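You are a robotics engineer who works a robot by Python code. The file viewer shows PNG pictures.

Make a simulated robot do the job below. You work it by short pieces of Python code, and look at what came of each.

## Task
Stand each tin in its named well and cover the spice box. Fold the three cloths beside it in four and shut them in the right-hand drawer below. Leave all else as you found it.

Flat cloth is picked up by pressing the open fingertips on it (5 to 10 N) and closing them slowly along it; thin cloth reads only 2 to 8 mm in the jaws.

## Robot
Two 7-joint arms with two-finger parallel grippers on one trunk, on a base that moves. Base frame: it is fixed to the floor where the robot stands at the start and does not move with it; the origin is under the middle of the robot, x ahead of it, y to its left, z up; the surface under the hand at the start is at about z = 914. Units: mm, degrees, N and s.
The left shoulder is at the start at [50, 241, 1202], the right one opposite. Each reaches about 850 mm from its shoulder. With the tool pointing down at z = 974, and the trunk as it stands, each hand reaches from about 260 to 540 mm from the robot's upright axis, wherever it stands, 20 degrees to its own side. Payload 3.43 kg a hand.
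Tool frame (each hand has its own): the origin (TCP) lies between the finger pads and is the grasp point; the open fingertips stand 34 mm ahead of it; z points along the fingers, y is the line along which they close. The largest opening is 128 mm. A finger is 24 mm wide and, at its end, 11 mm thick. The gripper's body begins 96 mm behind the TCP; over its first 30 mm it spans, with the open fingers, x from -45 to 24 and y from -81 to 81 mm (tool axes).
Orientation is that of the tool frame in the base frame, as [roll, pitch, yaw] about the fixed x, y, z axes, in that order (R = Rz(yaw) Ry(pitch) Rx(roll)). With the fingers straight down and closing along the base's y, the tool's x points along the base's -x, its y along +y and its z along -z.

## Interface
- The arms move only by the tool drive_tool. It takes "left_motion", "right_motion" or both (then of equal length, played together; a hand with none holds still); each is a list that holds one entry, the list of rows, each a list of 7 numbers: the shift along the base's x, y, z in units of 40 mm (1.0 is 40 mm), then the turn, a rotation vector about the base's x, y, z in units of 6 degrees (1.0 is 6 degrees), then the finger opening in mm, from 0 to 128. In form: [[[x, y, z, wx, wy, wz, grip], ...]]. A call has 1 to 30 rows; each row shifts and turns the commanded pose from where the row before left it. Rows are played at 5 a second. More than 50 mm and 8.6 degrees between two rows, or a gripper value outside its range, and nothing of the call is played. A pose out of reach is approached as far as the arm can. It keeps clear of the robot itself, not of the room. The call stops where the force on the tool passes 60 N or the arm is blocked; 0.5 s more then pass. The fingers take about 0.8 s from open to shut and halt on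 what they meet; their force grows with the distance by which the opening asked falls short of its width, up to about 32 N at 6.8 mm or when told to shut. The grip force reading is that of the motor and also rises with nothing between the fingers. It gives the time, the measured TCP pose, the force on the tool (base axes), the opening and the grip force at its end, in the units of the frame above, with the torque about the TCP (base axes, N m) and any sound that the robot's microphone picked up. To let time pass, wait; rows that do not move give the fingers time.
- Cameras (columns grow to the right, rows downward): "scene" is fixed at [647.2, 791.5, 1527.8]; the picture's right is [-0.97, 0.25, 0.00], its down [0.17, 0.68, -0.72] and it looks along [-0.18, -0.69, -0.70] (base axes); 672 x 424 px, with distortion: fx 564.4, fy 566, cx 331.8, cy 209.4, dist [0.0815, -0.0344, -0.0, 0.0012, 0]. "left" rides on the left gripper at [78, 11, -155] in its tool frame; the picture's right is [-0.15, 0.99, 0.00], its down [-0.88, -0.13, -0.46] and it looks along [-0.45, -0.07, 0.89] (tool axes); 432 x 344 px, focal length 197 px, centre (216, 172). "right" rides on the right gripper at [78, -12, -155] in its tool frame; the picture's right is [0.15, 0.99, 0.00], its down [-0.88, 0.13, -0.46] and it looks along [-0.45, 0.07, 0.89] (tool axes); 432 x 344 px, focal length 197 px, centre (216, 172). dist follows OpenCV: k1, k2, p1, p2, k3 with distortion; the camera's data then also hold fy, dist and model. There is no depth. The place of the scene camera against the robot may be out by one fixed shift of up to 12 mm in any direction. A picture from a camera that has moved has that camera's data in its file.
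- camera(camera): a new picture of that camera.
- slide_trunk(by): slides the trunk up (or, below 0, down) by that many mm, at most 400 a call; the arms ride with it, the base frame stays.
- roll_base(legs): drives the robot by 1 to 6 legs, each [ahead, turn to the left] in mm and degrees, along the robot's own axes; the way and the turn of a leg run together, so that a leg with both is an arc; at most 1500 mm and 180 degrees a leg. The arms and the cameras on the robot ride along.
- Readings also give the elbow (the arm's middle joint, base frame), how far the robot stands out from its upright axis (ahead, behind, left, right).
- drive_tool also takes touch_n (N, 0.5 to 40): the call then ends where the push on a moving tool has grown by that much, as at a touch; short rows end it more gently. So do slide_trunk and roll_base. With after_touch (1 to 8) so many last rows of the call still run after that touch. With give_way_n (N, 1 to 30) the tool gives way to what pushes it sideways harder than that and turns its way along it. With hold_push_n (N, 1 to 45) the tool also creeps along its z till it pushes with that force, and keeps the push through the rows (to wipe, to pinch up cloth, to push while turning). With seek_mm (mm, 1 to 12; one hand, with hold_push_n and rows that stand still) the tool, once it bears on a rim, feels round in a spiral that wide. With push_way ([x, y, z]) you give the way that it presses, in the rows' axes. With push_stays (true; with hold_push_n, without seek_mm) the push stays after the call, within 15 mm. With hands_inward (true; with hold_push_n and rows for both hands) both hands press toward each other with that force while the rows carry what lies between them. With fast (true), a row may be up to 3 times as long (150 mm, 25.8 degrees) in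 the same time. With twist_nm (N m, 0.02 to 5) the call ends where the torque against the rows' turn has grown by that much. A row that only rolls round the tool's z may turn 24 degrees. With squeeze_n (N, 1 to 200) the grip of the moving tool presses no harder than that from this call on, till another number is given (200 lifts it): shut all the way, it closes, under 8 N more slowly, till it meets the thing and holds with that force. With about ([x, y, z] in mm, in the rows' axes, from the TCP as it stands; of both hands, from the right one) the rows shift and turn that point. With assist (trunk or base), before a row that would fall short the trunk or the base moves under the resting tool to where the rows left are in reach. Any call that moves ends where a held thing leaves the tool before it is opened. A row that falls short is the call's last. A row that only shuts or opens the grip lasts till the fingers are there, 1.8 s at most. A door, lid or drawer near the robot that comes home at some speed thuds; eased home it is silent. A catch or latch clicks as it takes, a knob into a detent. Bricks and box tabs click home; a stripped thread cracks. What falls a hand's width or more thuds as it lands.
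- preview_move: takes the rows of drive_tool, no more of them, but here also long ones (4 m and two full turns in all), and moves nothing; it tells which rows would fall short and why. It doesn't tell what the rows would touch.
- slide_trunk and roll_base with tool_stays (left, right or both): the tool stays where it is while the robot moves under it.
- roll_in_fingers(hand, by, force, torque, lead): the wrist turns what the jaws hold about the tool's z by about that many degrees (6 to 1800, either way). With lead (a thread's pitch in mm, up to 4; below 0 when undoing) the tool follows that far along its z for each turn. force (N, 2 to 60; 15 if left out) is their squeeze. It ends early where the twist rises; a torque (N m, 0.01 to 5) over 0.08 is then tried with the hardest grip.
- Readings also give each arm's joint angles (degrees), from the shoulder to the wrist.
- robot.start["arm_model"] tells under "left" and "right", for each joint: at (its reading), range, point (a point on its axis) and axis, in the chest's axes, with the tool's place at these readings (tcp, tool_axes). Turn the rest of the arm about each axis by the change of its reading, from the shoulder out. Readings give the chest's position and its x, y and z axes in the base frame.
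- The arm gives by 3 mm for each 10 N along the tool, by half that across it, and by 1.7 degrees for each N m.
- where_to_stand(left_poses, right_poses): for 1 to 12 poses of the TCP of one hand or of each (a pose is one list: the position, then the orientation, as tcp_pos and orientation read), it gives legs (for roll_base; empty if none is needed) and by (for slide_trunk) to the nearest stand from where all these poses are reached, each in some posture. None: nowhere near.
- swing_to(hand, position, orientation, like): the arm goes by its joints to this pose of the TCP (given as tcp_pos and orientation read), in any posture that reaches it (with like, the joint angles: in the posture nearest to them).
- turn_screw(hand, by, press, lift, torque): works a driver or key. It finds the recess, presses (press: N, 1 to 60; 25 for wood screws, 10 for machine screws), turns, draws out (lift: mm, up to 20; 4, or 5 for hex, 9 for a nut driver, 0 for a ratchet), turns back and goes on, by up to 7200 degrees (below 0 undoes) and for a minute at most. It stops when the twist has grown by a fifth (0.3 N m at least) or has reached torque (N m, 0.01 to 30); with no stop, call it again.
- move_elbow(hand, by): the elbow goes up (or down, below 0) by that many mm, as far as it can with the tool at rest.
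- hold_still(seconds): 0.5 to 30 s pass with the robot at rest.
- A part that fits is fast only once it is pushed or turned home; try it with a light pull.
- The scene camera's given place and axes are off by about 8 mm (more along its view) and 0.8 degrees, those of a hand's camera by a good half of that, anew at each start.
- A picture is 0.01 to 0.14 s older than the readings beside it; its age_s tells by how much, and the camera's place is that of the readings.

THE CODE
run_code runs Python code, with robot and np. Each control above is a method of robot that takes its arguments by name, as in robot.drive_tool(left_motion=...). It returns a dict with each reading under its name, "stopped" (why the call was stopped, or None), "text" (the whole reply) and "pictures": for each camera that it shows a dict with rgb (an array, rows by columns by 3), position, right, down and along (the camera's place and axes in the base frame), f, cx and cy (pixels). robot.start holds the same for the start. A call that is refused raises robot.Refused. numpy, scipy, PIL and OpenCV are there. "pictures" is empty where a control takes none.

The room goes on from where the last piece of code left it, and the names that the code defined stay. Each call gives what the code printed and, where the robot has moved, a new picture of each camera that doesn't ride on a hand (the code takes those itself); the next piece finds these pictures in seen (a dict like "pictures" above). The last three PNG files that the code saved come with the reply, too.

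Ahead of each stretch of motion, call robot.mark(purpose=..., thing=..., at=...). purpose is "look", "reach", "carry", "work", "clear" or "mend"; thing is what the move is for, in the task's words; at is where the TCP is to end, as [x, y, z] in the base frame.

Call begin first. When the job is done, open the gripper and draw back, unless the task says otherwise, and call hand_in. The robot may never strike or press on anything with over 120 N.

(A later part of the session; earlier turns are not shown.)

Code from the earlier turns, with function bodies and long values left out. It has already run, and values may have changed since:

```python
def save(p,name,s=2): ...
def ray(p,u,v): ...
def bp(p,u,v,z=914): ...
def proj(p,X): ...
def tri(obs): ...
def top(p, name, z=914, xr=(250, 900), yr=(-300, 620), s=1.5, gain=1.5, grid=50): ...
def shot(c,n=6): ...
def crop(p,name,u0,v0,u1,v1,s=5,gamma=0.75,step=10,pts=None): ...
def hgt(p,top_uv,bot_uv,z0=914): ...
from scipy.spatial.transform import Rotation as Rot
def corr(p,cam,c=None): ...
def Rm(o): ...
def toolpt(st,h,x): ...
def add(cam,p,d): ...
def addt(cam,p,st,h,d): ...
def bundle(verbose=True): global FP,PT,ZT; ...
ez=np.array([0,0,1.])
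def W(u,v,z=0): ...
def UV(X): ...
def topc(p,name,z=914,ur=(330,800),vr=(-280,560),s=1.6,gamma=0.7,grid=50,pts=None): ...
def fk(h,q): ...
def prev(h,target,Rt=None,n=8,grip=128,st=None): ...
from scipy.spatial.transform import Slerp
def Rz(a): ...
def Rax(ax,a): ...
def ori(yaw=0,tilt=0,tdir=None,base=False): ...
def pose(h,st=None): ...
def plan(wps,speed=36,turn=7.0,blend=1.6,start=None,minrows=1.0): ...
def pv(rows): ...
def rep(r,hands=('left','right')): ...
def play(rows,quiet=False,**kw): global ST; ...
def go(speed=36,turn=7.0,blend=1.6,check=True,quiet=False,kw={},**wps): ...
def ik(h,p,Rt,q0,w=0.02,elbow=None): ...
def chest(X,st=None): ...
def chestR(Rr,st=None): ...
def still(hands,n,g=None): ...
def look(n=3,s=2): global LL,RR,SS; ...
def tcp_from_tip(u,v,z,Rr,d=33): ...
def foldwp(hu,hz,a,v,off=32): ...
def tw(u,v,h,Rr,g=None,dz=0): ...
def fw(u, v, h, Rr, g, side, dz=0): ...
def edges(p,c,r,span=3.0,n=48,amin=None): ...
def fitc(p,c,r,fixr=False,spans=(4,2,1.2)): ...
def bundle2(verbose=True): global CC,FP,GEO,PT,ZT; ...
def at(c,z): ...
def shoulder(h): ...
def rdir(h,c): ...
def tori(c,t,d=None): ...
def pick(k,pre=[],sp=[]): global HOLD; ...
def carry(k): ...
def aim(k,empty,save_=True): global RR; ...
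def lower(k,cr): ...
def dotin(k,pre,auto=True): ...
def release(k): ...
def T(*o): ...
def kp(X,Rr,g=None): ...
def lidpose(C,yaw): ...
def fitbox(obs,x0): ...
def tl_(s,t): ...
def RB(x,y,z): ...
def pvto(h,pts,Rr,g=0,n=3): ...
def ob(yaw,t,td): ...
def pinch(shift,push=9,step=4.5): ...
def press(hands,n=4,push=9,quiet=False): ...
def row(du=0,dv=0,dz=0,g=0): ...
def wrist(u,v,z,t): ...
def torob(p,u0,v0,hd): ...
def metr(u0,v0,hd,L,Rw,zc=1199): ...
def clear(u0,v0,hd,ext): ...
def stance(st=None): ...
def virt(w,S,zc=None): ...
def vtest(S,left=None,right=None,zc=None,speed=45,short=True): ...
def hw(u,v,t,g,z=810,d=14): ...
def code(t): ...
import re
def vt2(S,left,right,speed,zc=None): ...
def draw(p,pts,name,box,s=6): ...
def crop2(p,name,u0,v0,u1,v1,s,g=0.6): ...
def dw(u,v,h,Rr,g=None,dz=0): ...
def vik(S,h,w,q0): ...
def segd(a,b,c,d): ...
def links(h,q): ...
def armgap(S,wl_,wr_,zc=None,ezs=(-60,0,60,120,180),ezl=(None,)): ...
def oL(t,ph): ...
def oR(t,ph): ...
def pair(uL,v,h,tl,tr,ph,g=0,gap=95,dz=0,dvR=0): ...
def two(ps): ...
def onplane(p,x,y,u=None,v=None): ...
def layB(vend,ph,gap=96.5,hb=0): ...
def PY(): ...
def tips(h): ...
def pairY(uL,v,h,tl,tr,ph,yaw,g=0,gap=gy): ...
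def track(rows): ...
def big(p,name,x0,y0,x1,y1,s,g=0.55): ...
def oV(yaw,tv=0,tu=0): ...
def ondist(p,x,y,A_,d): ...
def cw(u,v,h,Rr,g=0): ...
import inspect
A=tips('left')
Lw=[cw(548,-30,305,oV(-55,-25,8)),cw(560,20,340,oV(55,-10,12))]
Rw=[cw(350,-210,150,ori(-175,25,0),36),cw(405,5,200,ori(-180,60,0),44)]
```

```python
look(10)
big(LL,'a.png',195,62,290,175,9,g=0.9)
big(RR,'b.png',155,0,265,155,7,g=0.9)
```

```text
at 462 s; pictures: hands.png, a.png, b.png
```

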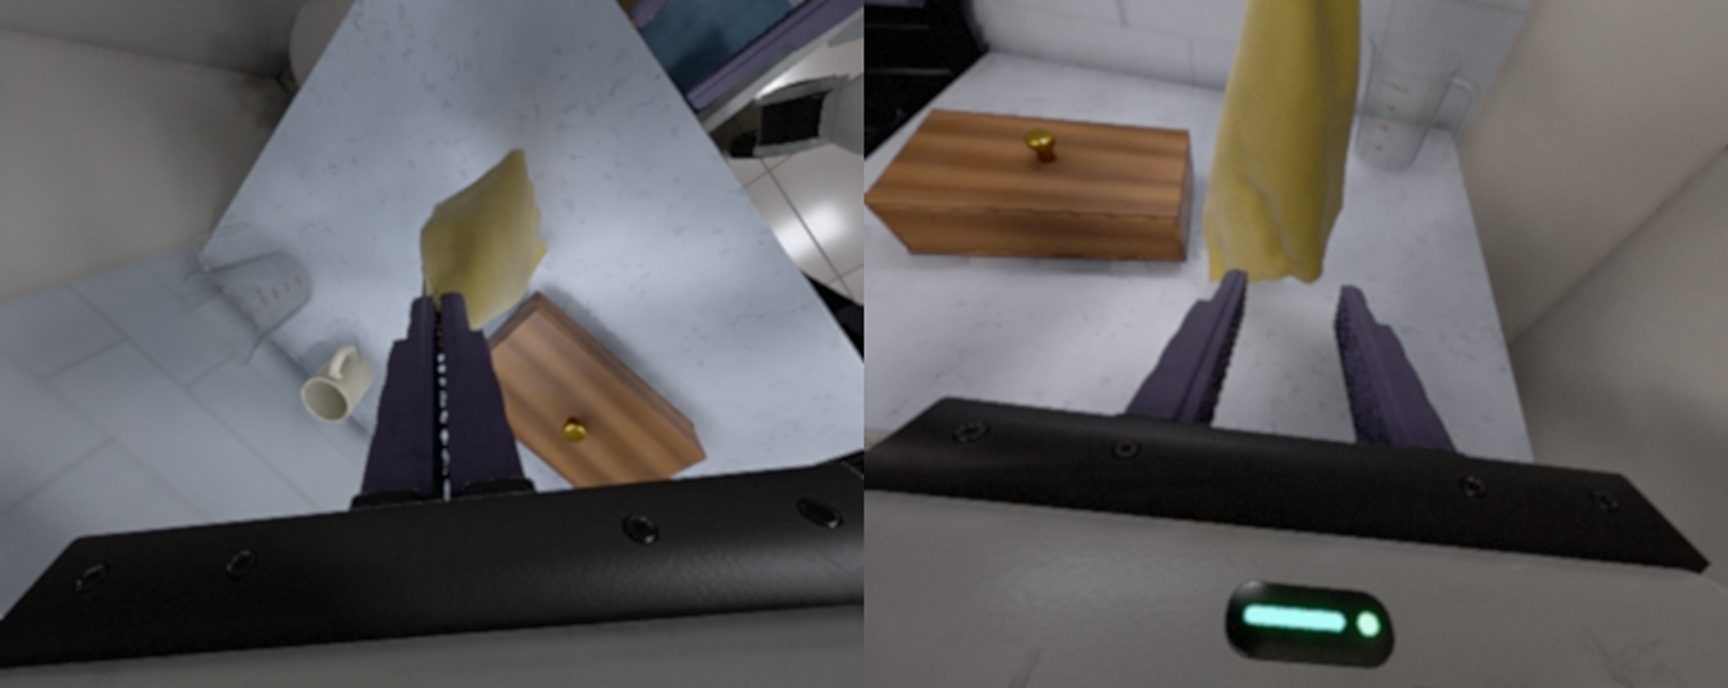

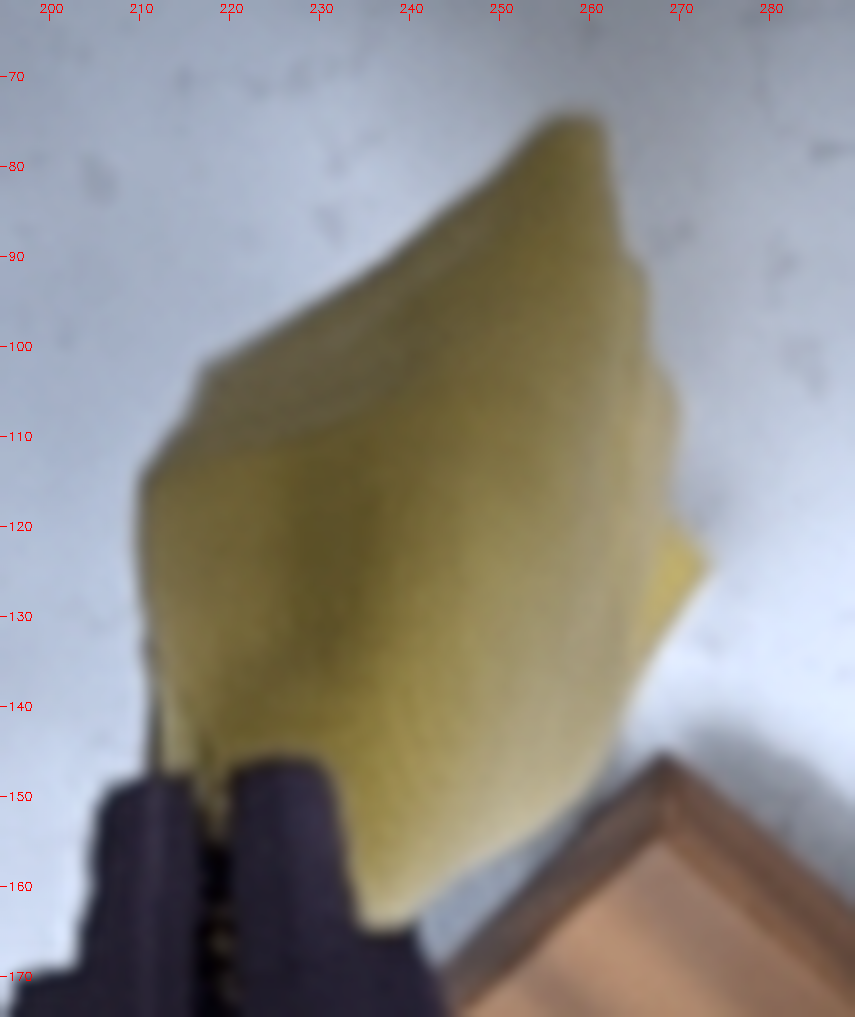

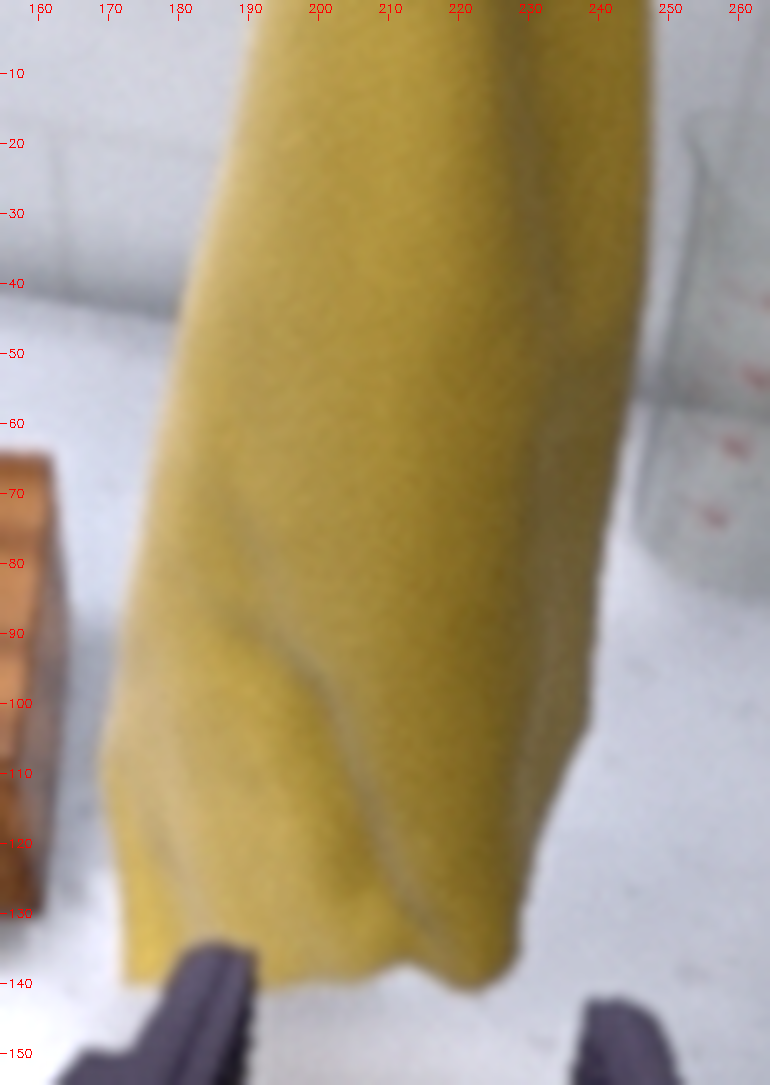

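```python
A=tips('left'); print(A)
for n,a,b in [('corner',(217.5,102),(239,103)),('F',(258,75),(223,141)),('C',(273,124),(172.5,140)),('kink',(210,114),(246,48))]:
    X,e=T((LL,*a),(RR,*b)); print(n,X.round()-[0,0,914],np.round(e,1), round(np.linalg.norm(X-A)), proj(SS,W(*X)).round())
look(3)
big(SS,'b.png',200,0,380,200,5,g=0.9)
```

```text
[ 561.1   19.4 1254.6]
corner [596. -38. 115.] [1.6 1.6] 235 [243.  91.]
F [511. -18.  97.] [1.8 1.8] 252 [299.  98.]
C [557.  85.  25.] [0.4 0.4] 322 [292. 178.]
kink [585. -25. 218.] [1. 1.] 133 [244.  31.]
at 462 s; pictures: hands.png, b.png
```

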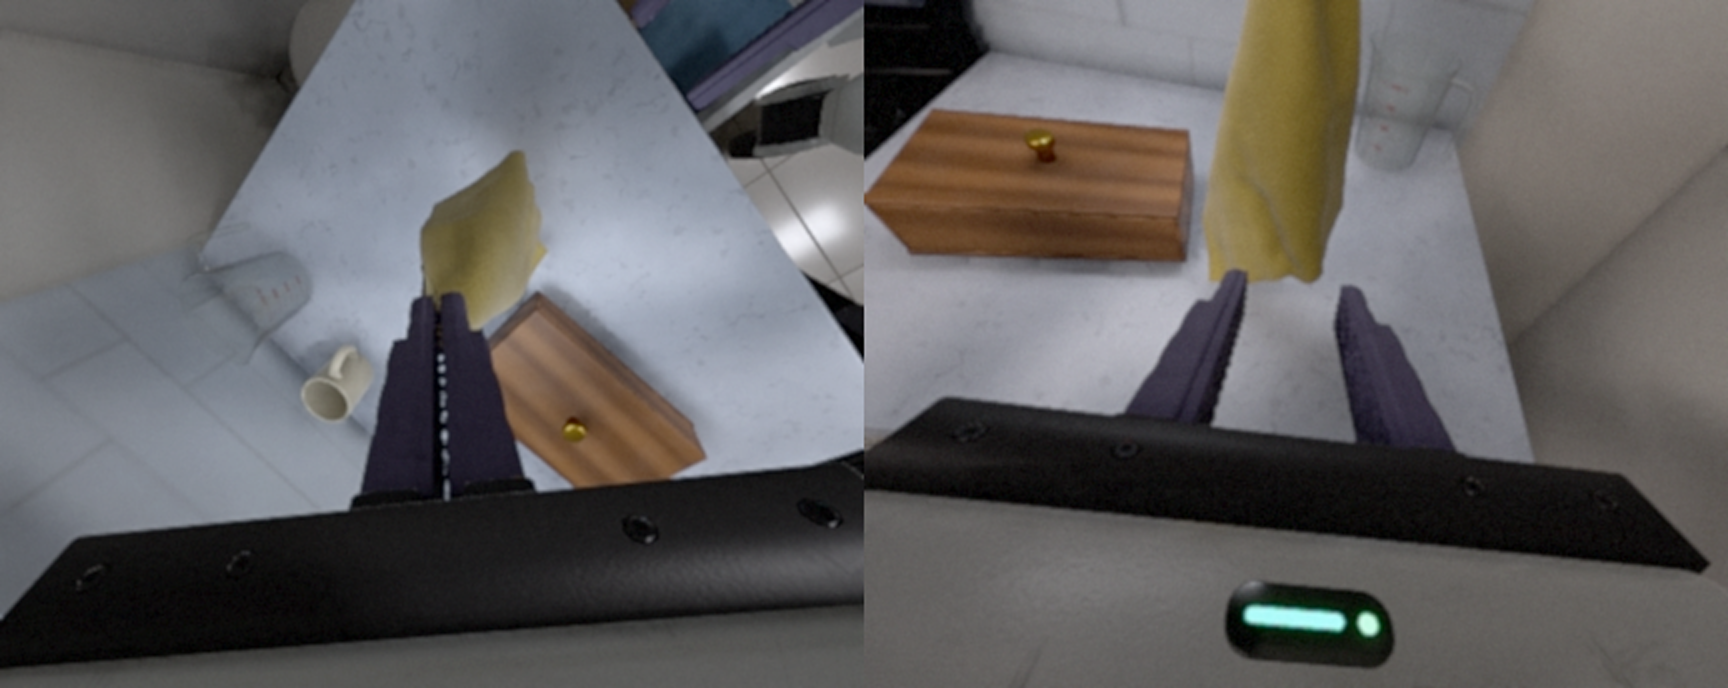

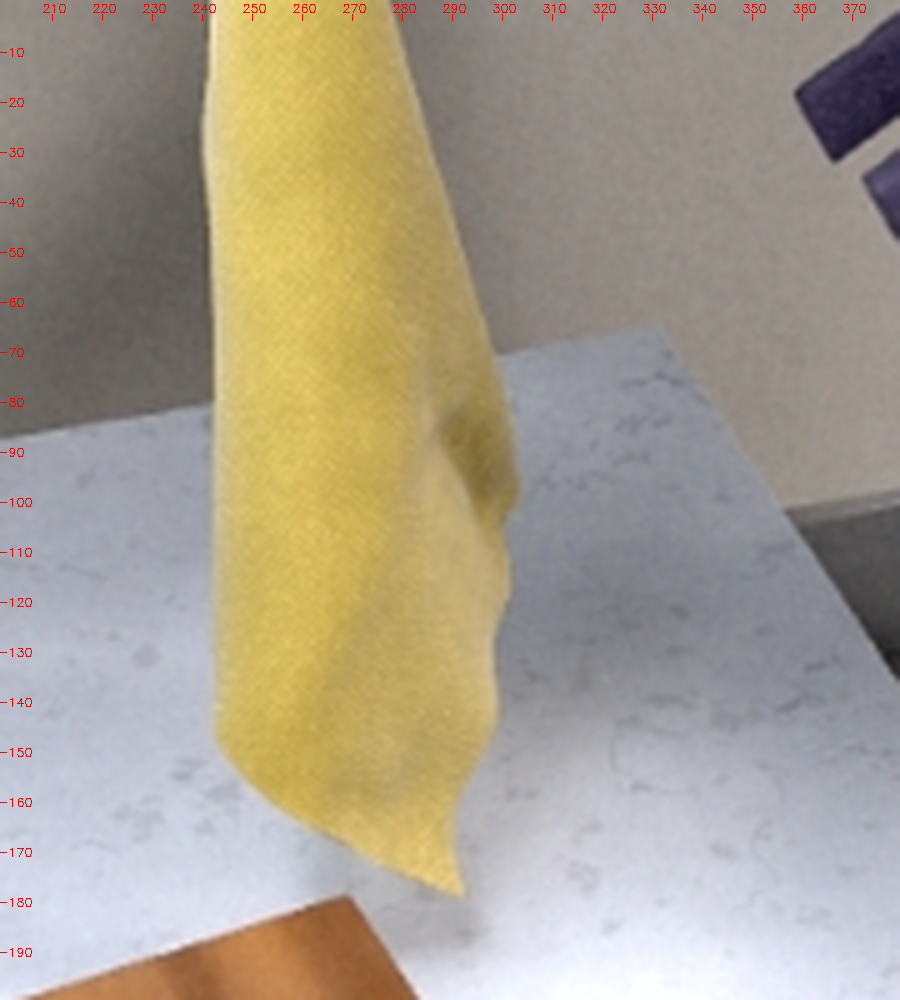

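```python
R0=pose('left')[1]
Lw=[cw(552,25,340,Rz(-65)@R0),cw(545,30,340,Rz(-130)@R0)]
Rw=[cw(402,-5,180,ori(-162,62,18),44),cw(412,-8,165,ori(-145,65,35),44)]
rows=plan(dict(left=Lw,right=Rw),speed=30,turn=6); print(len(rows['left']),pv(rows))
robot.mark(purpose="mend",thing="yellow cloth",at=Rw[-1][0].round().tolist())
r=go(left=Lw,right=Rw,speed=30,turn=6,blend=2.5)
look(4)
big(SS,'b.png',200,0,380,200,5,g=0.9)
```

```text
24 left hand would fall short: row 19, 20, 21, 22 (row 19: joint 5, 6 at its end (1 is at the shoulder); short by 2.0 mm and 3.0 degrees; no clear posture reaches the last pose from here; it does with the base 100.0 mm ahead and 0.0 to the left; it does with the tool turned by [-12.0, -27.0, 5.0] degrees about the base axes; with assist the robot looks for a place from which the rows are in reach)
Traceback (most recent call last):
  File "code158", line 6, in <module>
    r=go(left=Lw,right=Rw,speed=30,turn=6,blend=2.5)
  File "code9", line 72, in go
    if 'every row is in reach' not in t: raise RuntimeError(t)
                                         ^^^^^^^^^^^^^^^^^^^^^
RuntimeError: left hand would fall short: row 20, 21, 22 (row 20: joint 5, 6 at its end (1 is at the shoulder); short by 2.0 mm and 3.0 degrees; no clear posture reaches the last pose from here; it does with the base 100.0 mm ahead and 0.0 to the left; it does with the tool turned by [-12.0, -27.0, 5.0] degrees about the base axes; with assist the robot looks for a place from which the rows are in reach)
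at 462 s; pictures: scene
```

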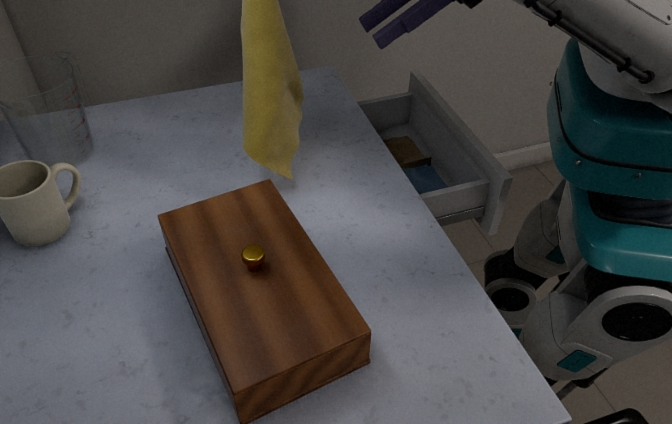

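```python
for (u,v,h,rot,back) in [(530,50,335,-110,0),(520,60,335,-120,0),(520,70,335,-130,0),(535,50,335,-130,6),(535,50,335,-115,3)]:
    R1=Rax([0,0,1],0)@Rz(rot)@R0
    if back:
        ax=np.cross(R1[:,2],-ez); ax/=np.linalg.norm(ax); R1=Rax(ax,back)@R1
    a=167+rot; off=Rz(rot)@np.array([35,-57,0]); B=np.array([u+off[0],v+off[1]]); d=np.array([np.cos(np.radians(a)),np.sin(np.radians(a))]); s=B-75*d
    Lw=[cw((560+u)/2,(20+v)/2,338,Rz(rot/2)@R0),cw(u,v,h,R1)]
    Rw=[cw((405+s[0])/2-12,(5+s[1])/2-12,180,ori(-180+a/2,62,a/2),44),cw(s[0],s[1],160,ori(-180+a,65,a),44)]
    rows=plan(dict(left=Lw,right=Rw),speed=30,turn=6,blend=2.5); print(u,v,rot,back,s.round(),len(rows['left']),pv(rows)[:330])
```

```text
530 50 -110 0 [424. -26.] 21 every row is in reach
520 60 -120 0 [402.   3.] 23 every row is in reach
520 70 -130 0 [394.  35.] 25 every row is in reach
535 50 -130 6 [409.  15.] 25 every row is in reach
535 50 -115 3 [422. -17.] 22 every row is in reach
at 462 s; pictures: scene
```

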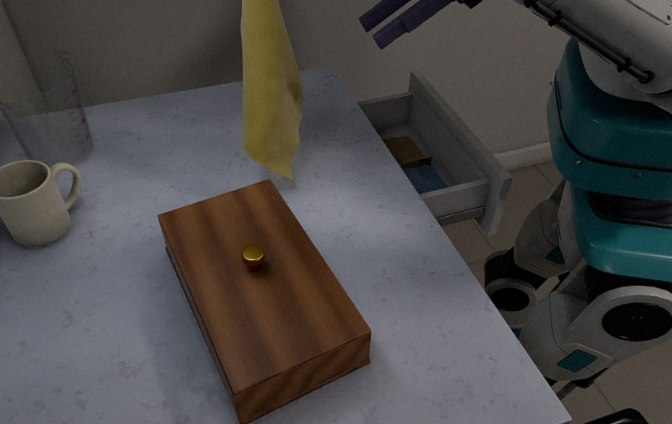

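```python
u,v,h,rot=525,50,337,-120
R1=Rz(rot)@R0; a=167+rot; off=Rz(rot)@np.array([35,-57,0]); B=np.array([u+off[0],v+off[1]]); d=np.array([np.cos(np.radians(a)),np.sin(np.radians(a))]); s=B-75*d
Lw=[cw((560+u)/2,(20+v)/2,339,Rz(rot/2)@R0),cw(u,v,h,R1)]
Rw=[cw((405+s[0])/2-4,(5+s[1])/2-8,180,ori(-180+a/2,62,a/2),44),cw(s[0],s[1],160,ori(-180+a,65,a),44)]
robot.mark(purpose="mend",thing="yellow cloth",at=Rw[-1][0].round().tolist())
r=go(left=Lw,right=Rw,speed=30,turn=6,blend=2.5)
look(1)
big(SS,'b.png',200,0,380,200,5,g=0.9)
```

```text
t=467.3 stopped: None base [-0.4, 205.8, -25.3] chest z 1203.4
  left uvz [ 533.5   52.4 1283.2] ori [-164.6, -1.2, 119.0] F [3.7, 1.1, -0.3] w 1.8 gf 5.4 q [130, 6, -126, 30, 151, -115, -10]
  right uvz [ 385.8  -29.7 1087.9] ori [179.9, -65.1, 51.6] F [-1.3, 1.1, 0.8] w 44.8 gf 0.0 q [133, 38, -147, 120, -127, -19, 47]
  >> ["left joints allow a turn about the tool's z of: [160.0, -180.0]", "right joints allow a turn about the tool's z of: [120.0, -250.0]", 'stops so far: 1']
at 468 s; pictures: scene, hands.png, b.png
```

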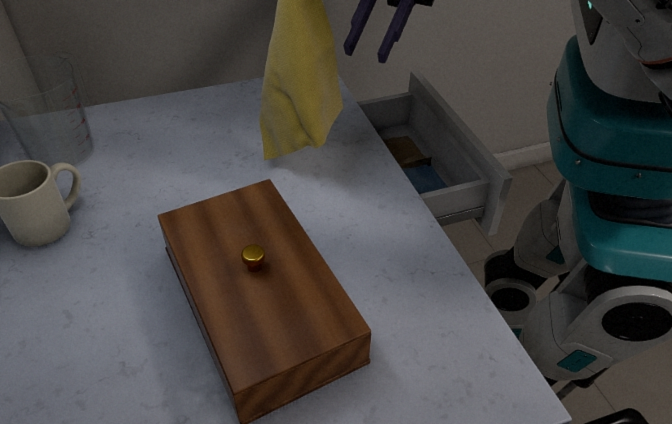

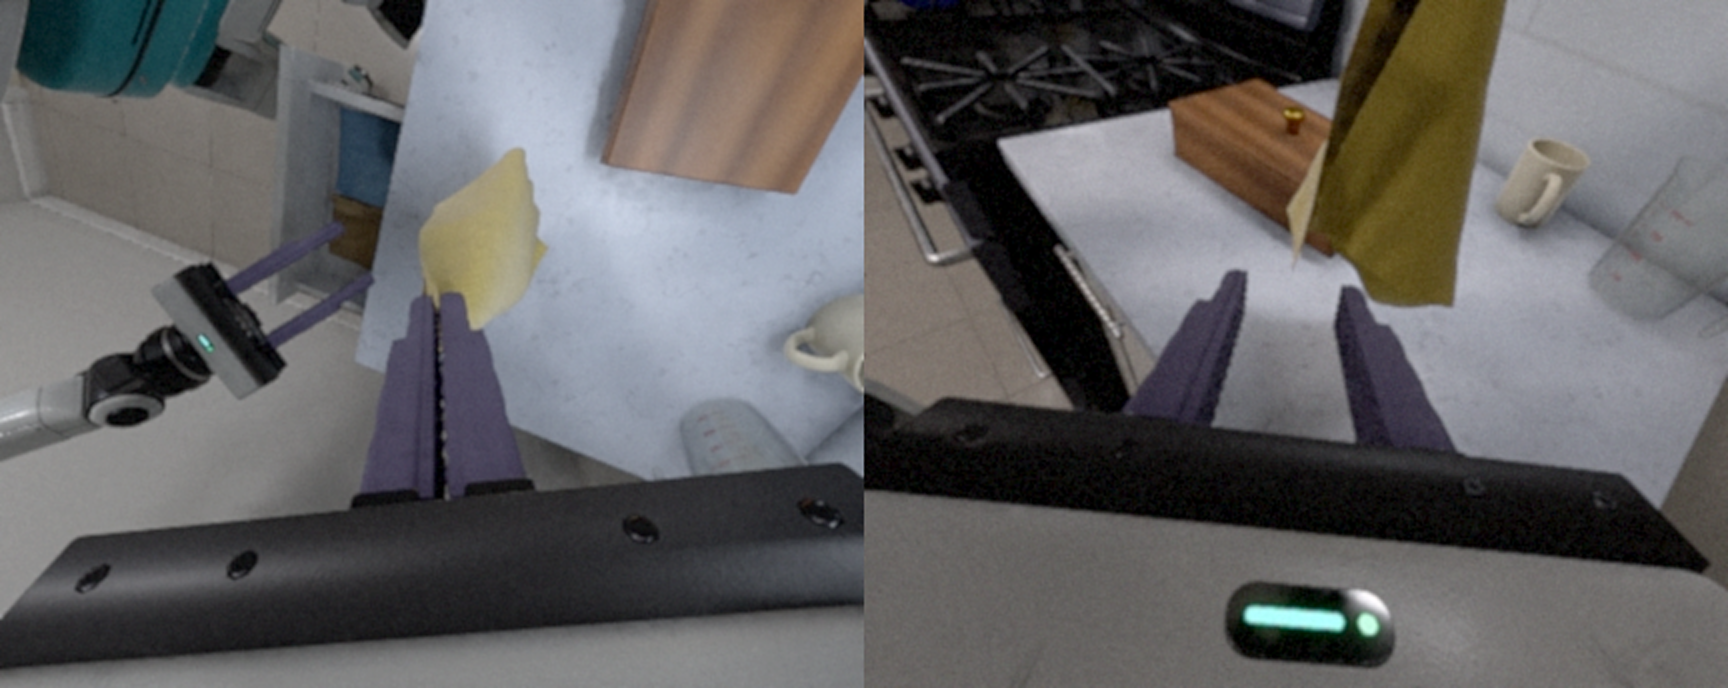

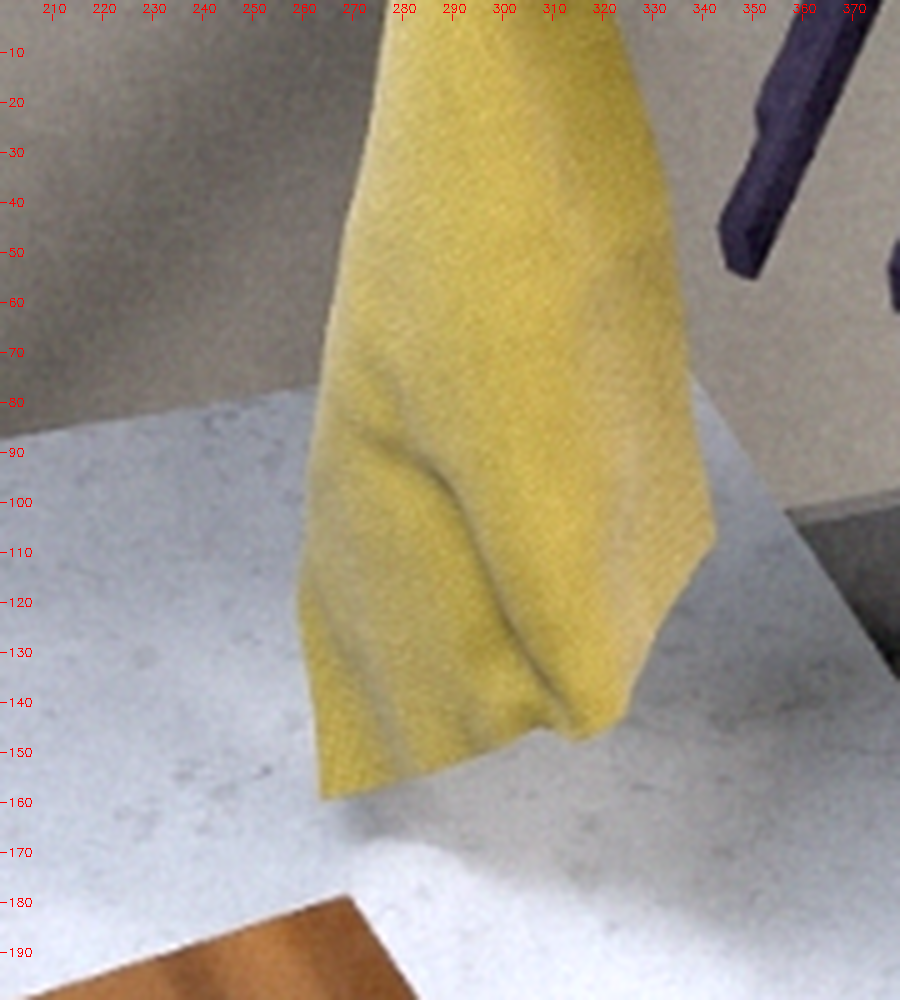

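```python
look(10)
big(RR,'a.png',170,0,330,165,6,g=0.6)
big(LL,'b.png',195,62,290,175,8,g=0.9)
for n,a,b in [('B',(217.5,102),(342.5,107)),('F',(258,75),(319,147)),('C',(273,124),(264,159.5))]:
    X,e=T((LL,*a),(SS,*b)); print(n,X.round()-[0,0,914],np.round(e,1), proj(RR,W(*X)).round())
```

```text
B [460.  46. 109.] [0.1 0.1] [213. 136.]
F [519. 113.  96.] [1.3 1.3] [214. 107.]
C [585.  20.  19.] [0.4 0.4] [262. 154.]
at 468 s; pictures: hands.png, a.png, b.png
```

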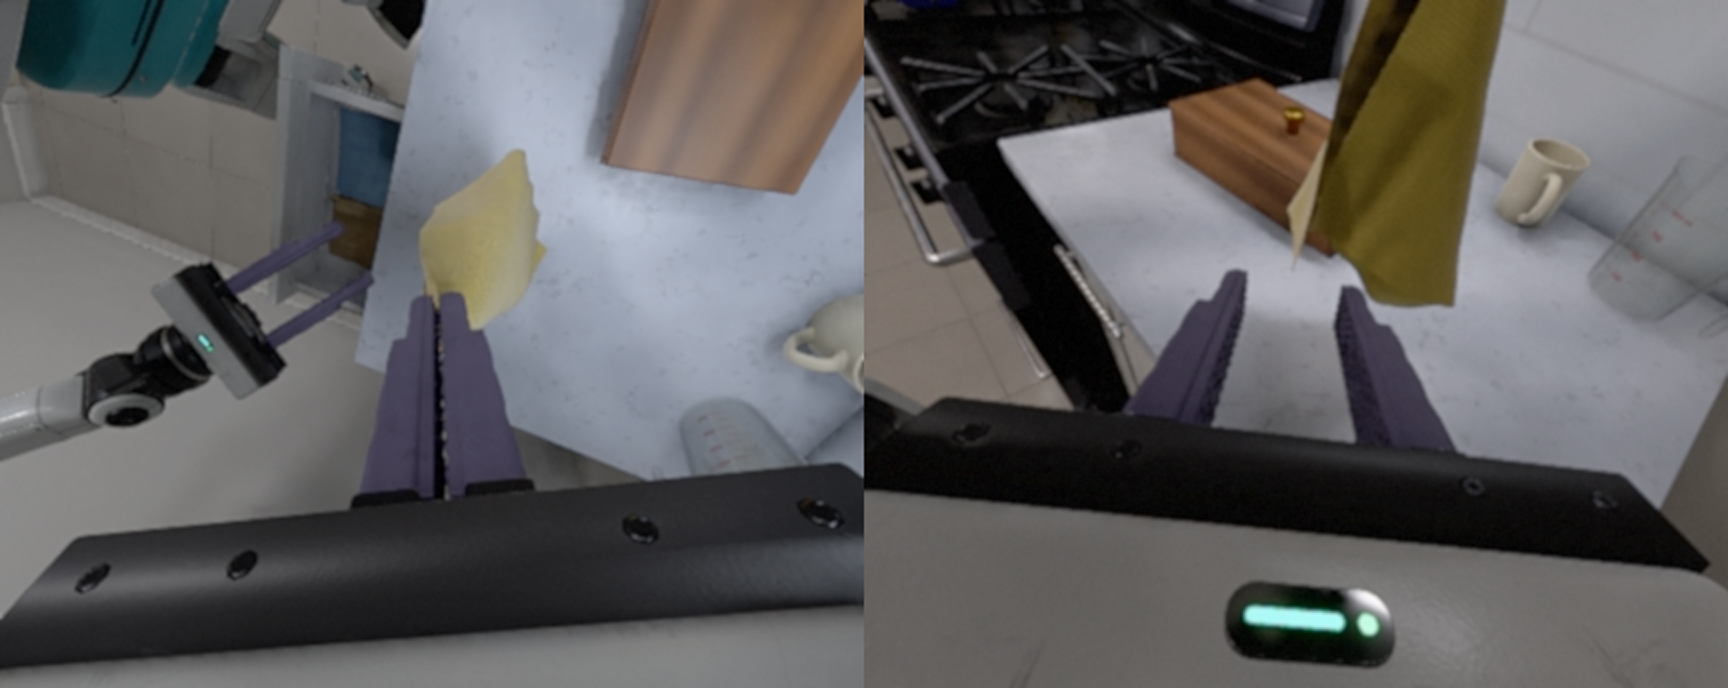

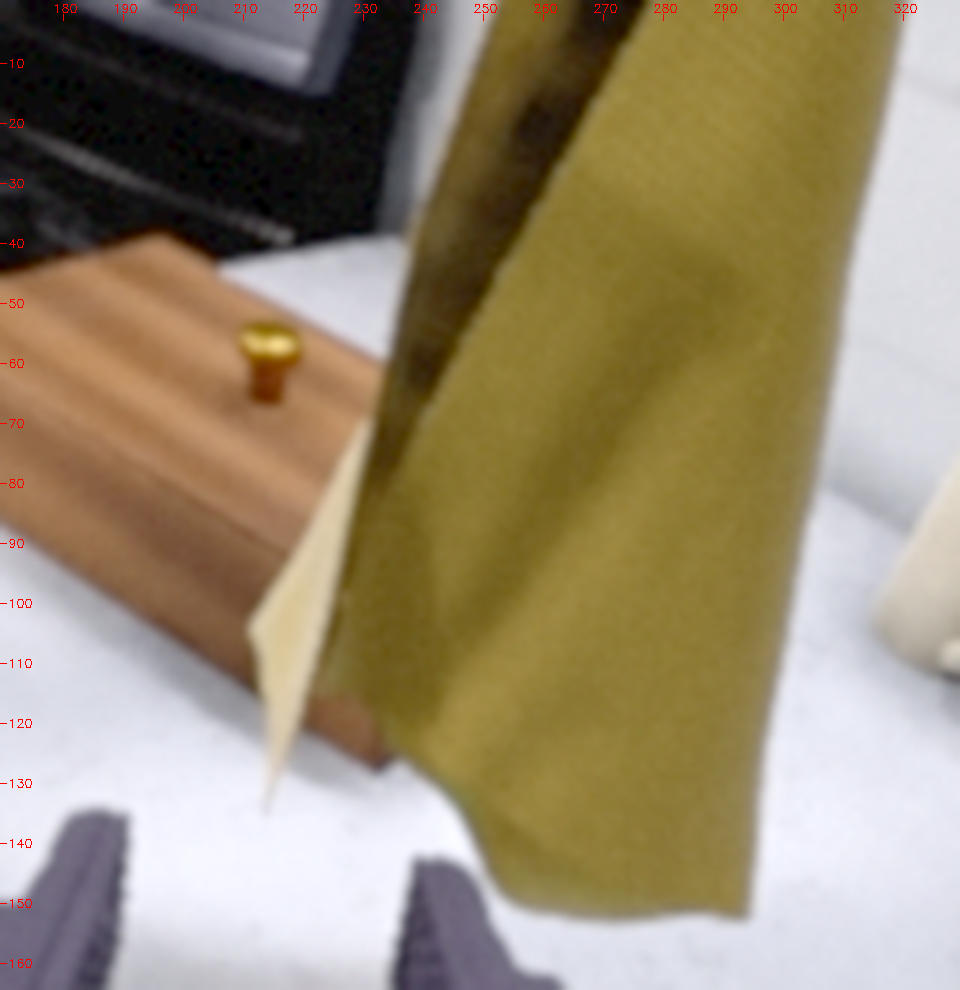

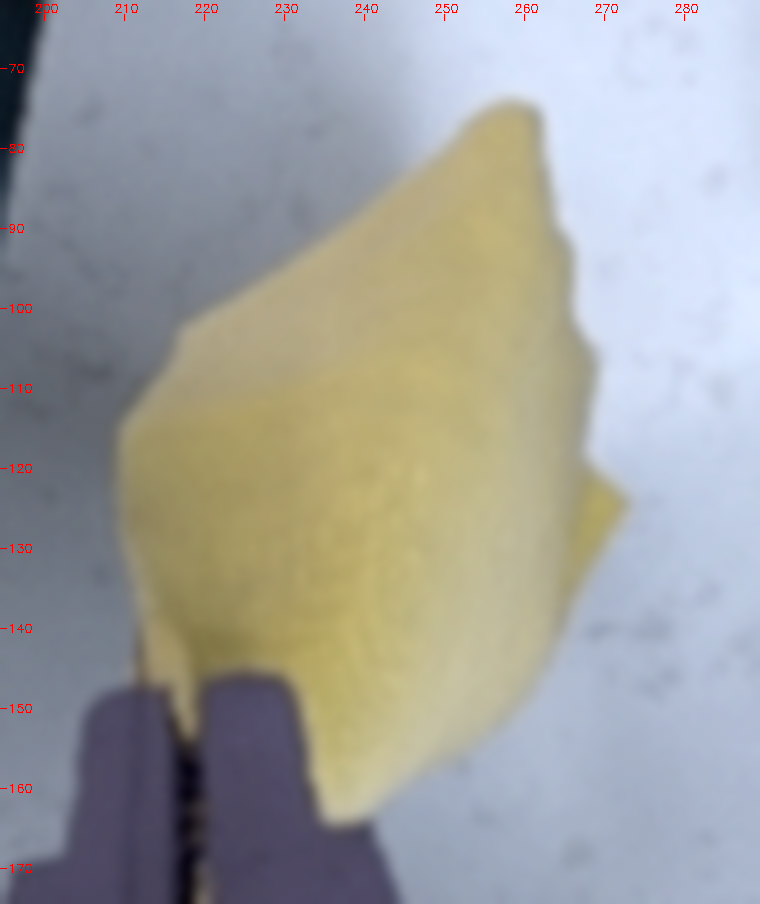

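```python
for hh in [100,110,120]: print(hh,UV(bp(RR,222,113,914+hh)).round())
Bx,e=T((LL,217.5,102),(SS,342.5,107),(RR,213.7,134.5)); print(Bx,e)
a=48; d=np.array([np.cos(np.radians(a)),np.sin(np.radians(a))]); g=Bx[:2]+27*d; Rg=ori(-180+a,65,a)
s=Bx[:2]-18*d
robot.mark(purpose="mend",thing="yellow cloth",at=cw(g[0],g[1],122,Rg)[0].round().tolist())
r=go(right=[cw(s[0],s[1],136,Rg,36),cw(g[0],g[1],122,Rg,30)],speed=[24,16])
r=play(still(['right'],3,0))
look(4)
big(SS,'b.png',230,0,410,200,5,g=0.9)
```

```text
100 [ 518.   89. 1014.]
110 [ 507.   80. 1024.]
120 [ 497.   70. 1034.]
[ 461.1   47.  1024.4] [0.5, 0.7, 0.8]
t=470.3 stopped: None base [-0.4, 205.9, -25.3] chest z 1202.5
  right uvz [ 459.    45.5 1049.1] ori [-180.0, -64.8, 53.4] F [-1.4, -0.3, 0.7] w 30.8 gf 0.0 q [113, 25, -129, 108, -121, -9, 42]
  >> ["right joints allow a turn about the tool's z of: [150.0, -250.0]", 'stops so far: 1']
t=471.5 stopped: None base [-0.4, 205.9, -25.3] chest z 1202.6
  right uvz [ 459.1   45.3 1049.3] ori [180.0, -64.9, 53.4] F [-1.4, -0.2, 0.7] w 1.8 gf 32.0 q [113, 25, -129, 108, -121, -9, 42]
  >> ["right joints allow a turn about the tool's z of: [150.0, -250.0]", 'stops so far: 1']
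at 472 s; pictures: scene, hands.png, b.png
```

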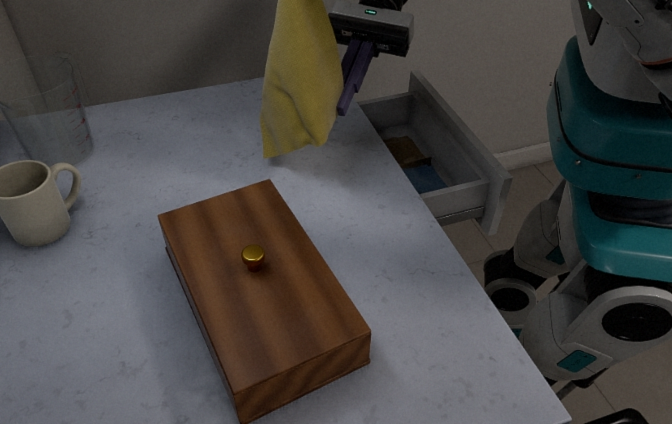

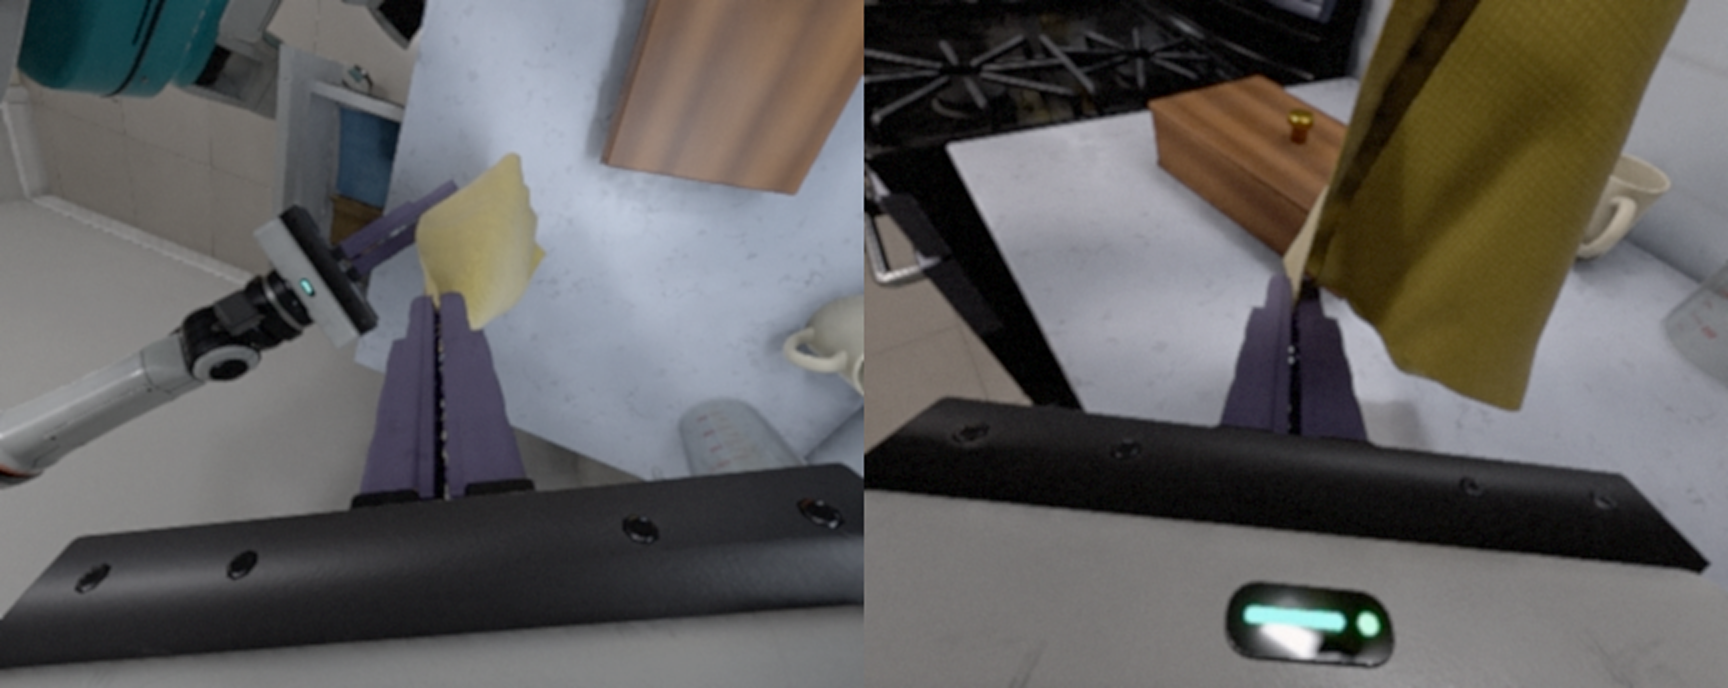

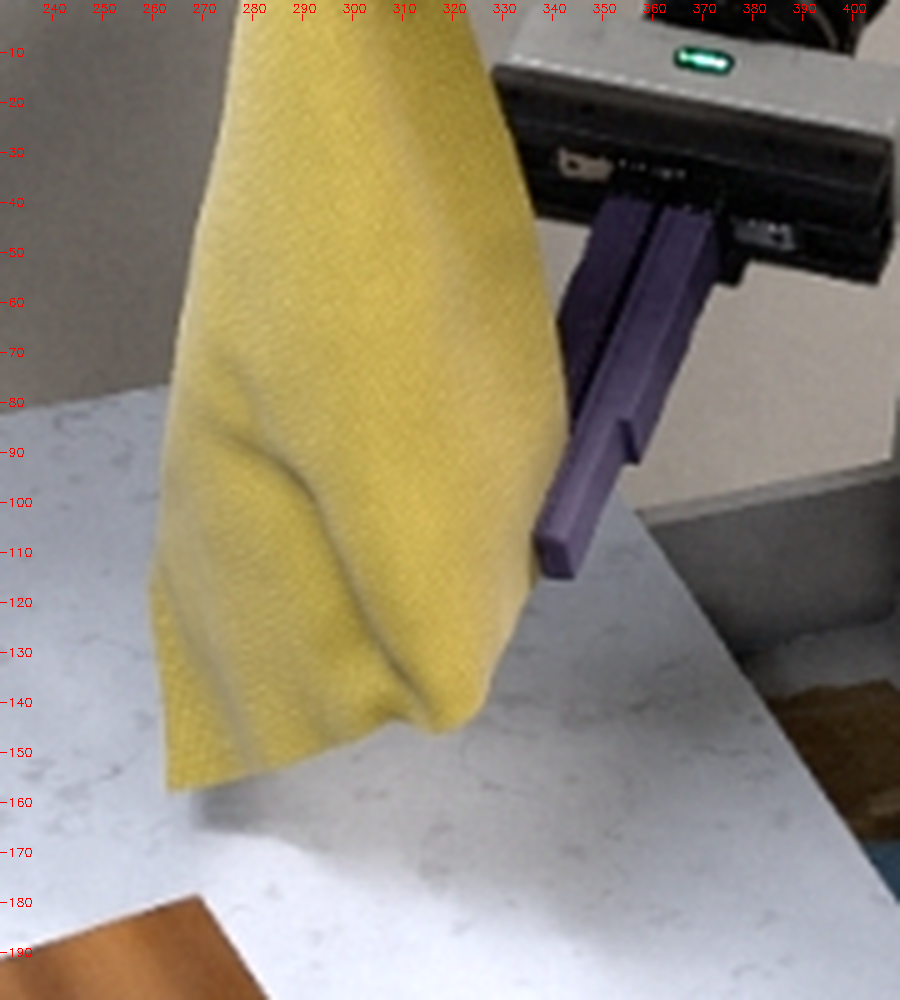

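```python
print(tips('left'),tips('right'),np.linalg.norm(tips('left')-tips('right')))
def spread(yawf,tvf,uf=480,vL=100,hf=275,dist=208):
    A0=tips('left')-[0,0,914]; B0=tips('right')-[0,0,914]
    Lw=[];Rw=[]
    for f,az,el in [(0.25,185,58),(0.5,212,38),(0.75,242,18),(1,270,0)]:
        A=A0+(np.array([uf,vL,hf])-A0)*np.array([f**2.5,f,f**1.5])
        dd=215+(dist-215)*f
        Bq=A+dd*np.array([np.cos(np.radians(el))*np.cos(np.radians(az)),np.cos(np.radians(el))*np.sin(np.radians(az)),-np.sin(np.radians(el))])
        Lw.append(cw(*A,oV(-65+(yawf+65)*f,-4+(tvf+4)*f,-15+20*min(1,2*f))))
        Rf=oV(-90,-8,8); Rg_=pose('right')[1]
        Rq=Slerp([0,1],Rot.from_matrix([Rg_,Rf]))(f).as_matrix()
        Rw.append(cw(*Bq,Rq))
    return Lw,Rw
for yawf,tvf in [(110,-30),(130,-30),(150,-30),(130,-45),(150,-45),(170,-45)]:
    Lw,Rw=spread(yawf,tvf)
    rows=plan(dict(left=Lw,right=Rw),speed=26,turn=7,blend=1.6); print(yawf,tvf,len(rows['left']),pv(rows)[:420])
print(track(rows))
```

```text
[ 525.5   49.9 1251.1] [ 479.    67.7 1035.3] 221.45777866728423
110 -30 27 right hand would fall short: row 11, 12, 13, 14, 15, 16, 17, 18, 19, 20, 21, 22, 23, 24, 25, 26 (row 11: joint 3, 5 at its end (1 is at the shoulder); short by 12.0 mm and 3.0 degrees; another posture of the arm reaches the last pose; with assist the robot looks for a place from which the rows are in reach)
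130 -30 30 left hand would fall short: row 27, 28, 29 (row 27: joint 3, 7 at its end (1 is at the shoulder); short by 4.0 mm and 4.0 degrees; another posture of the arm reaches the last pose; with assist the robot looks for a place from which the rows are in reach)
right hand would fall short: row 12, 13, 14, 15, 16, 17, 18, 19, 20, 21, 22, 23, 24, 25, 26, 27, 28, 29 (row 12: joint 3, 5 at its end (1 is at the shoulder); short 
150 -30 33 left hand would fall short: row 14, 15, 16, 17 (row 14: joint 3, 7 at its end (1 is at the shoulder); short by 8.0 mm and 9.0 degrees; another posture of the arm reaches the last pose; with assist the robot looks for a place from which the rows are in reach)
right hand would fall short: row 7, 8, 9, 10, 11, 12, 13, 14, 15, 16, 17 (row 7: joint 3, 5 at its end (1 is at the shoulder); short by 18.0 mm and 5.0 degrees; 
130 -45 30 left hand would fall short: row 27, 28, 29 (row 27: joint 3, 7 at its end (1 is at the shoulder); short by 3.0 mm and 3.0 degrees; another posture of the arm reaches the last pose; with assist the robot looks for a place from which the rows are in reach)
right hand would fall short: row 12, 13, 14, 15, 16, 17, 18, 19, 20, 21, 22, 23, 24, 25, 26, 27, 28, 29 (row 12: joint 3, 5 at its end (1 is at the shoulder); short 
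150 -45 33 left hand would fall short: row 14, 15, 16, 17 (row 14: joint 3, 7 at its end (1 is at the shoulder); short by 7.0 mm and 7.0 degrees; another posture of the arm reaches the last pose; with assist the robot looks for a place from which the rows are in reach)
right hand would fall short: row 7, 8, 9, 10, 11, 12, 13, 14, 15, 16, 17 (row 7: joint 3, 5 at its end (1 is at the shoulder); short by 19.0 mm and 5.0 degrees; 
170 -45 36 left hand would fall short: row 14, 15, 16, 17, 18 (row 14: joint 3, 7 at its end (1 is at the shoulder); short by 5.0 mm and 7.0 degrees; another posture of the arm reaches the last pose; with assist the robot looks for a place from which the rows are in reach)
right hand would fall short: row 7, 8, 9, 10, 11, 12, 13, 14, 15, 16, 17, 18 (row 7: joint 3, 5 at its end (1 is at the shoulder); short by 7.0 mm and 2.0 de
[(220.6, [476.0, 67.0, 1036.0]), (218.7, [470.0, 66.0, 1039.0]), (216.7, [462.0, 64.0, 1042.0]), (215.1, [454.0, 62.0, 1045.0]), (213.8, [447.0, 61.0, 1048.0]), (213.0, [439.0, 59.0, 1051.0]), (212.5, [431.0, 57.0, 1054.0]), (212.5, [423.0, 55.0, 1058.0]), (212.7, [416.0, 53.0, 1061.0]), (211.7, [410.0, 49.0, 1065.0]), (209.5, [405.0, 41.0, 1069.0]), (207.7, [401.0, 33.0, 1073.0]), (206.6, [397.0, 25.0, 1077.0]), (206.2, [392.0, 17.0, 1082.0]), (206.5, [388.0, 9.0, 1086.0]), (207.6, [384.0, 1.0, 1091.0]), (209.4, [380.0, -7.0, 1095.0]), (209.8, [378.0, -15.0, 1100.0]), (207.1, [381.0, -23.0, 1105.0]), (204.3, [384.0, -32.0, 1110.0]), (202.5, [388.0, -41.0, 1116.0]), (201.6, [392.0, -49.0, 1121.0]), (201.7, [396.0, -58.0, 1127.0]), (202.8, [400.0, -67.0, 1132.0]), (204.8, [404.0, -75.0, 1138.0]), (207.5, [408.0, -84.0, 1143.0]), (207.4, [414.0, -89.0, 1148.0]), (204.5, [422.0, -92.0, 1153.0]), (202.1, [430.0, -94.0, 1158.0]),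 (200.6, [438.0, -96.0, 1163.0]), (200.1, [446.0, -99.0, 1168.0]), (200.5, [454.0, -101.0, 1173.0]), (201.8, [462.0, -103.0, 1178.0]), (204.1, [470.0, -105.0, 1183.0]), (206.8, [477.0, -107.0, 1187.0]), (208.0, [480.0, -108.0, 1189.0])]
at 472 s; pictures: scene
```

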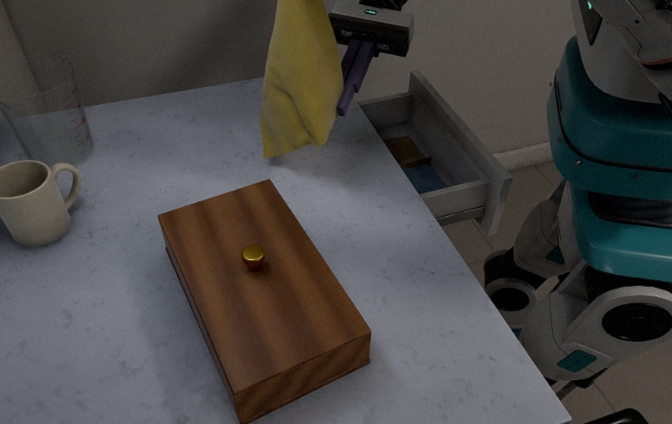

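```python
print([ (j['range']) for j in robot.start['arm_model']['right']['joints']] if 'joints' in robot.start['arm_model']['right'] else robot.start['arm_model']['right'].keys())
def spread(yawf,tvf,Rf,uf=480,vL=100,hf=275,dist=208,tuf=10,azs=(195,222,248,270)):
    A0=tips('left')-[0,0,914]
    Lw=[];Rw=[]
    for f,az,el in zip((0.25,0.5,0.75,1),azs,(58,38,18,0)):
        A=A0+(np.array([uf,vL,hf])-A0)*np.array([f**2.5,f,f**1.5])
        dd=217+(dist-217)*f
        Bq=A+dd*np.array([np.cos(np.radians(el))*np.cos(np.radians(az)),np.cos(np.radians(el))*np.sin(np.radians(az)),-np.sin(np.radians(el))])
        Lw.append(cw(*A,oV(-65+(yawf+65)*f,-4+(tvf+4)*f,-15+(15+tuf)*min(1,2*f))))
        Rg_=pose('right')[1]
        Rq=Slerp([0,1],Rot.from_matrix([Rg_,Rf]))(f).as_matrix()
        Rw.append(cw(*Bq,Rq))
    return Lw,Rw
def short(t): return ' | '.join(re.sub(r'hand would fall short: row|; no clear posture.*|; another posture.*|; no posture.*|\(1 is at the shoulder\)','',x) for x in t.split('\n'))
for uf in [480,530]:
  for tv,tu in [(-8,8),(0,25),(0,45),(12,25),(12,45)]:
    Lw,Rw=spread(112,-30,oV(-90,tv,tu),uf=uf)
    rows=plan(dict(left=Lw,right=Rw),speed=26,turn=7,blend=1.6); print(uf,tv,tu,len(rows['left']),short(pv(rows))[:300])
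```

```text
dict_keys(['at', 'range', 'point', 'axis', 'slides', 'tcp', 'tool_axes'])
480 -8 8 28 left  27 (row 27: joint 1, 3, 7 at its end ; short by 4.0 mm and 3.0 degrees | right  10, 11, 12, 13, 14, 15, 16, 17, 18, 19, 20, 21, 22, 23, 24, 25, 26, 27 (row 10: joint 3, 5 at its end ; short by 6.0 mm and 2.0 degrees
480 0 25 28 left  27 (row 27: joint 1, 3, 7 at its end ; short by 4.0 mm and 3.0 degrees | right  11, 12, 13, 14, 15, 16, 17, 18, 19, 20, 21, 22, 23, 24, 25, 26, 27 (row 11: joint 3, 5 at its end ; short by 6.0 mm and 1.0 degrees
480 0 45 28 left  27 (row 27: joint 1, 3, 7 at its end ; short by 4.0 mm and 3.0 degrees | right  12, 13, 14, 15, 16, 17, 18, 19, 20, 21, 23, 25, 27 (row 12: joint 3, 5 at its end ; short by 4.0 mm and 1.0 degrees
480 12 25 28 left  27 (row 27: joint 1, 3, 7 at its end ; short by 4.0 mm and 3.0 degrees | right  12, 13, 14, 15, 16, 17, 18, 19, 20, 21, 22, 24, 25, 26, 28 (row 12: joint 3, 5 at its end ; short by 11.0 mm and 2.0 degrees
480 12 45 28 left  27 (row 27: joint 1, 3, 7 at its end ; short by 4.0 mm and 3.0 degrees | right  13, 14, 15, 16, 17, 18, 19, 20, 21, 24, 27 (row 13: joint 3, 5 at its end ; short by 8.0 mm and 1.0 degrees
530 -8 8 28 right  10, 11, 12, 13, 14, 15, 16, 17, 18, 19, 20, 21, 22, 23, 24, 25, 26, 27 (row 10: joint 3, 5 at its end ; short by 5.0 mm and 1.0 degrees
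530 0 25 28 right  11, 12, 13, 14, 15, 16, 17, 18, 19, 20, 21, 22, 23, 24, 25, 26, 27 (row 11: joint 3, 5 at its end ; short by 5.0 mm and 1.0 degrees
530 0 45 28 right  13, 14, 15, 16, 17, 18, 19, 20, 21, 23, 25, 27 (row 13: joint 3, 5 at its end ; short by 14.0 mm and 3.0 degrees
530 12 25 28 right  12, 13, 14, 15, 16, 17, 18, 19, 20, 21, 23, 25, 27 (row 12: joint 3, 5 at its end ; short by 9.0 mm and 2.0 degrees
530 12 45 28 right  13, 14, 15, 16, 17, 18, 19, 20, 22, 27 (row 13: joint 3, 5 at its end ; short by 4.0 mm and 1.0 degrees
at 472 s; pictures: scene
```

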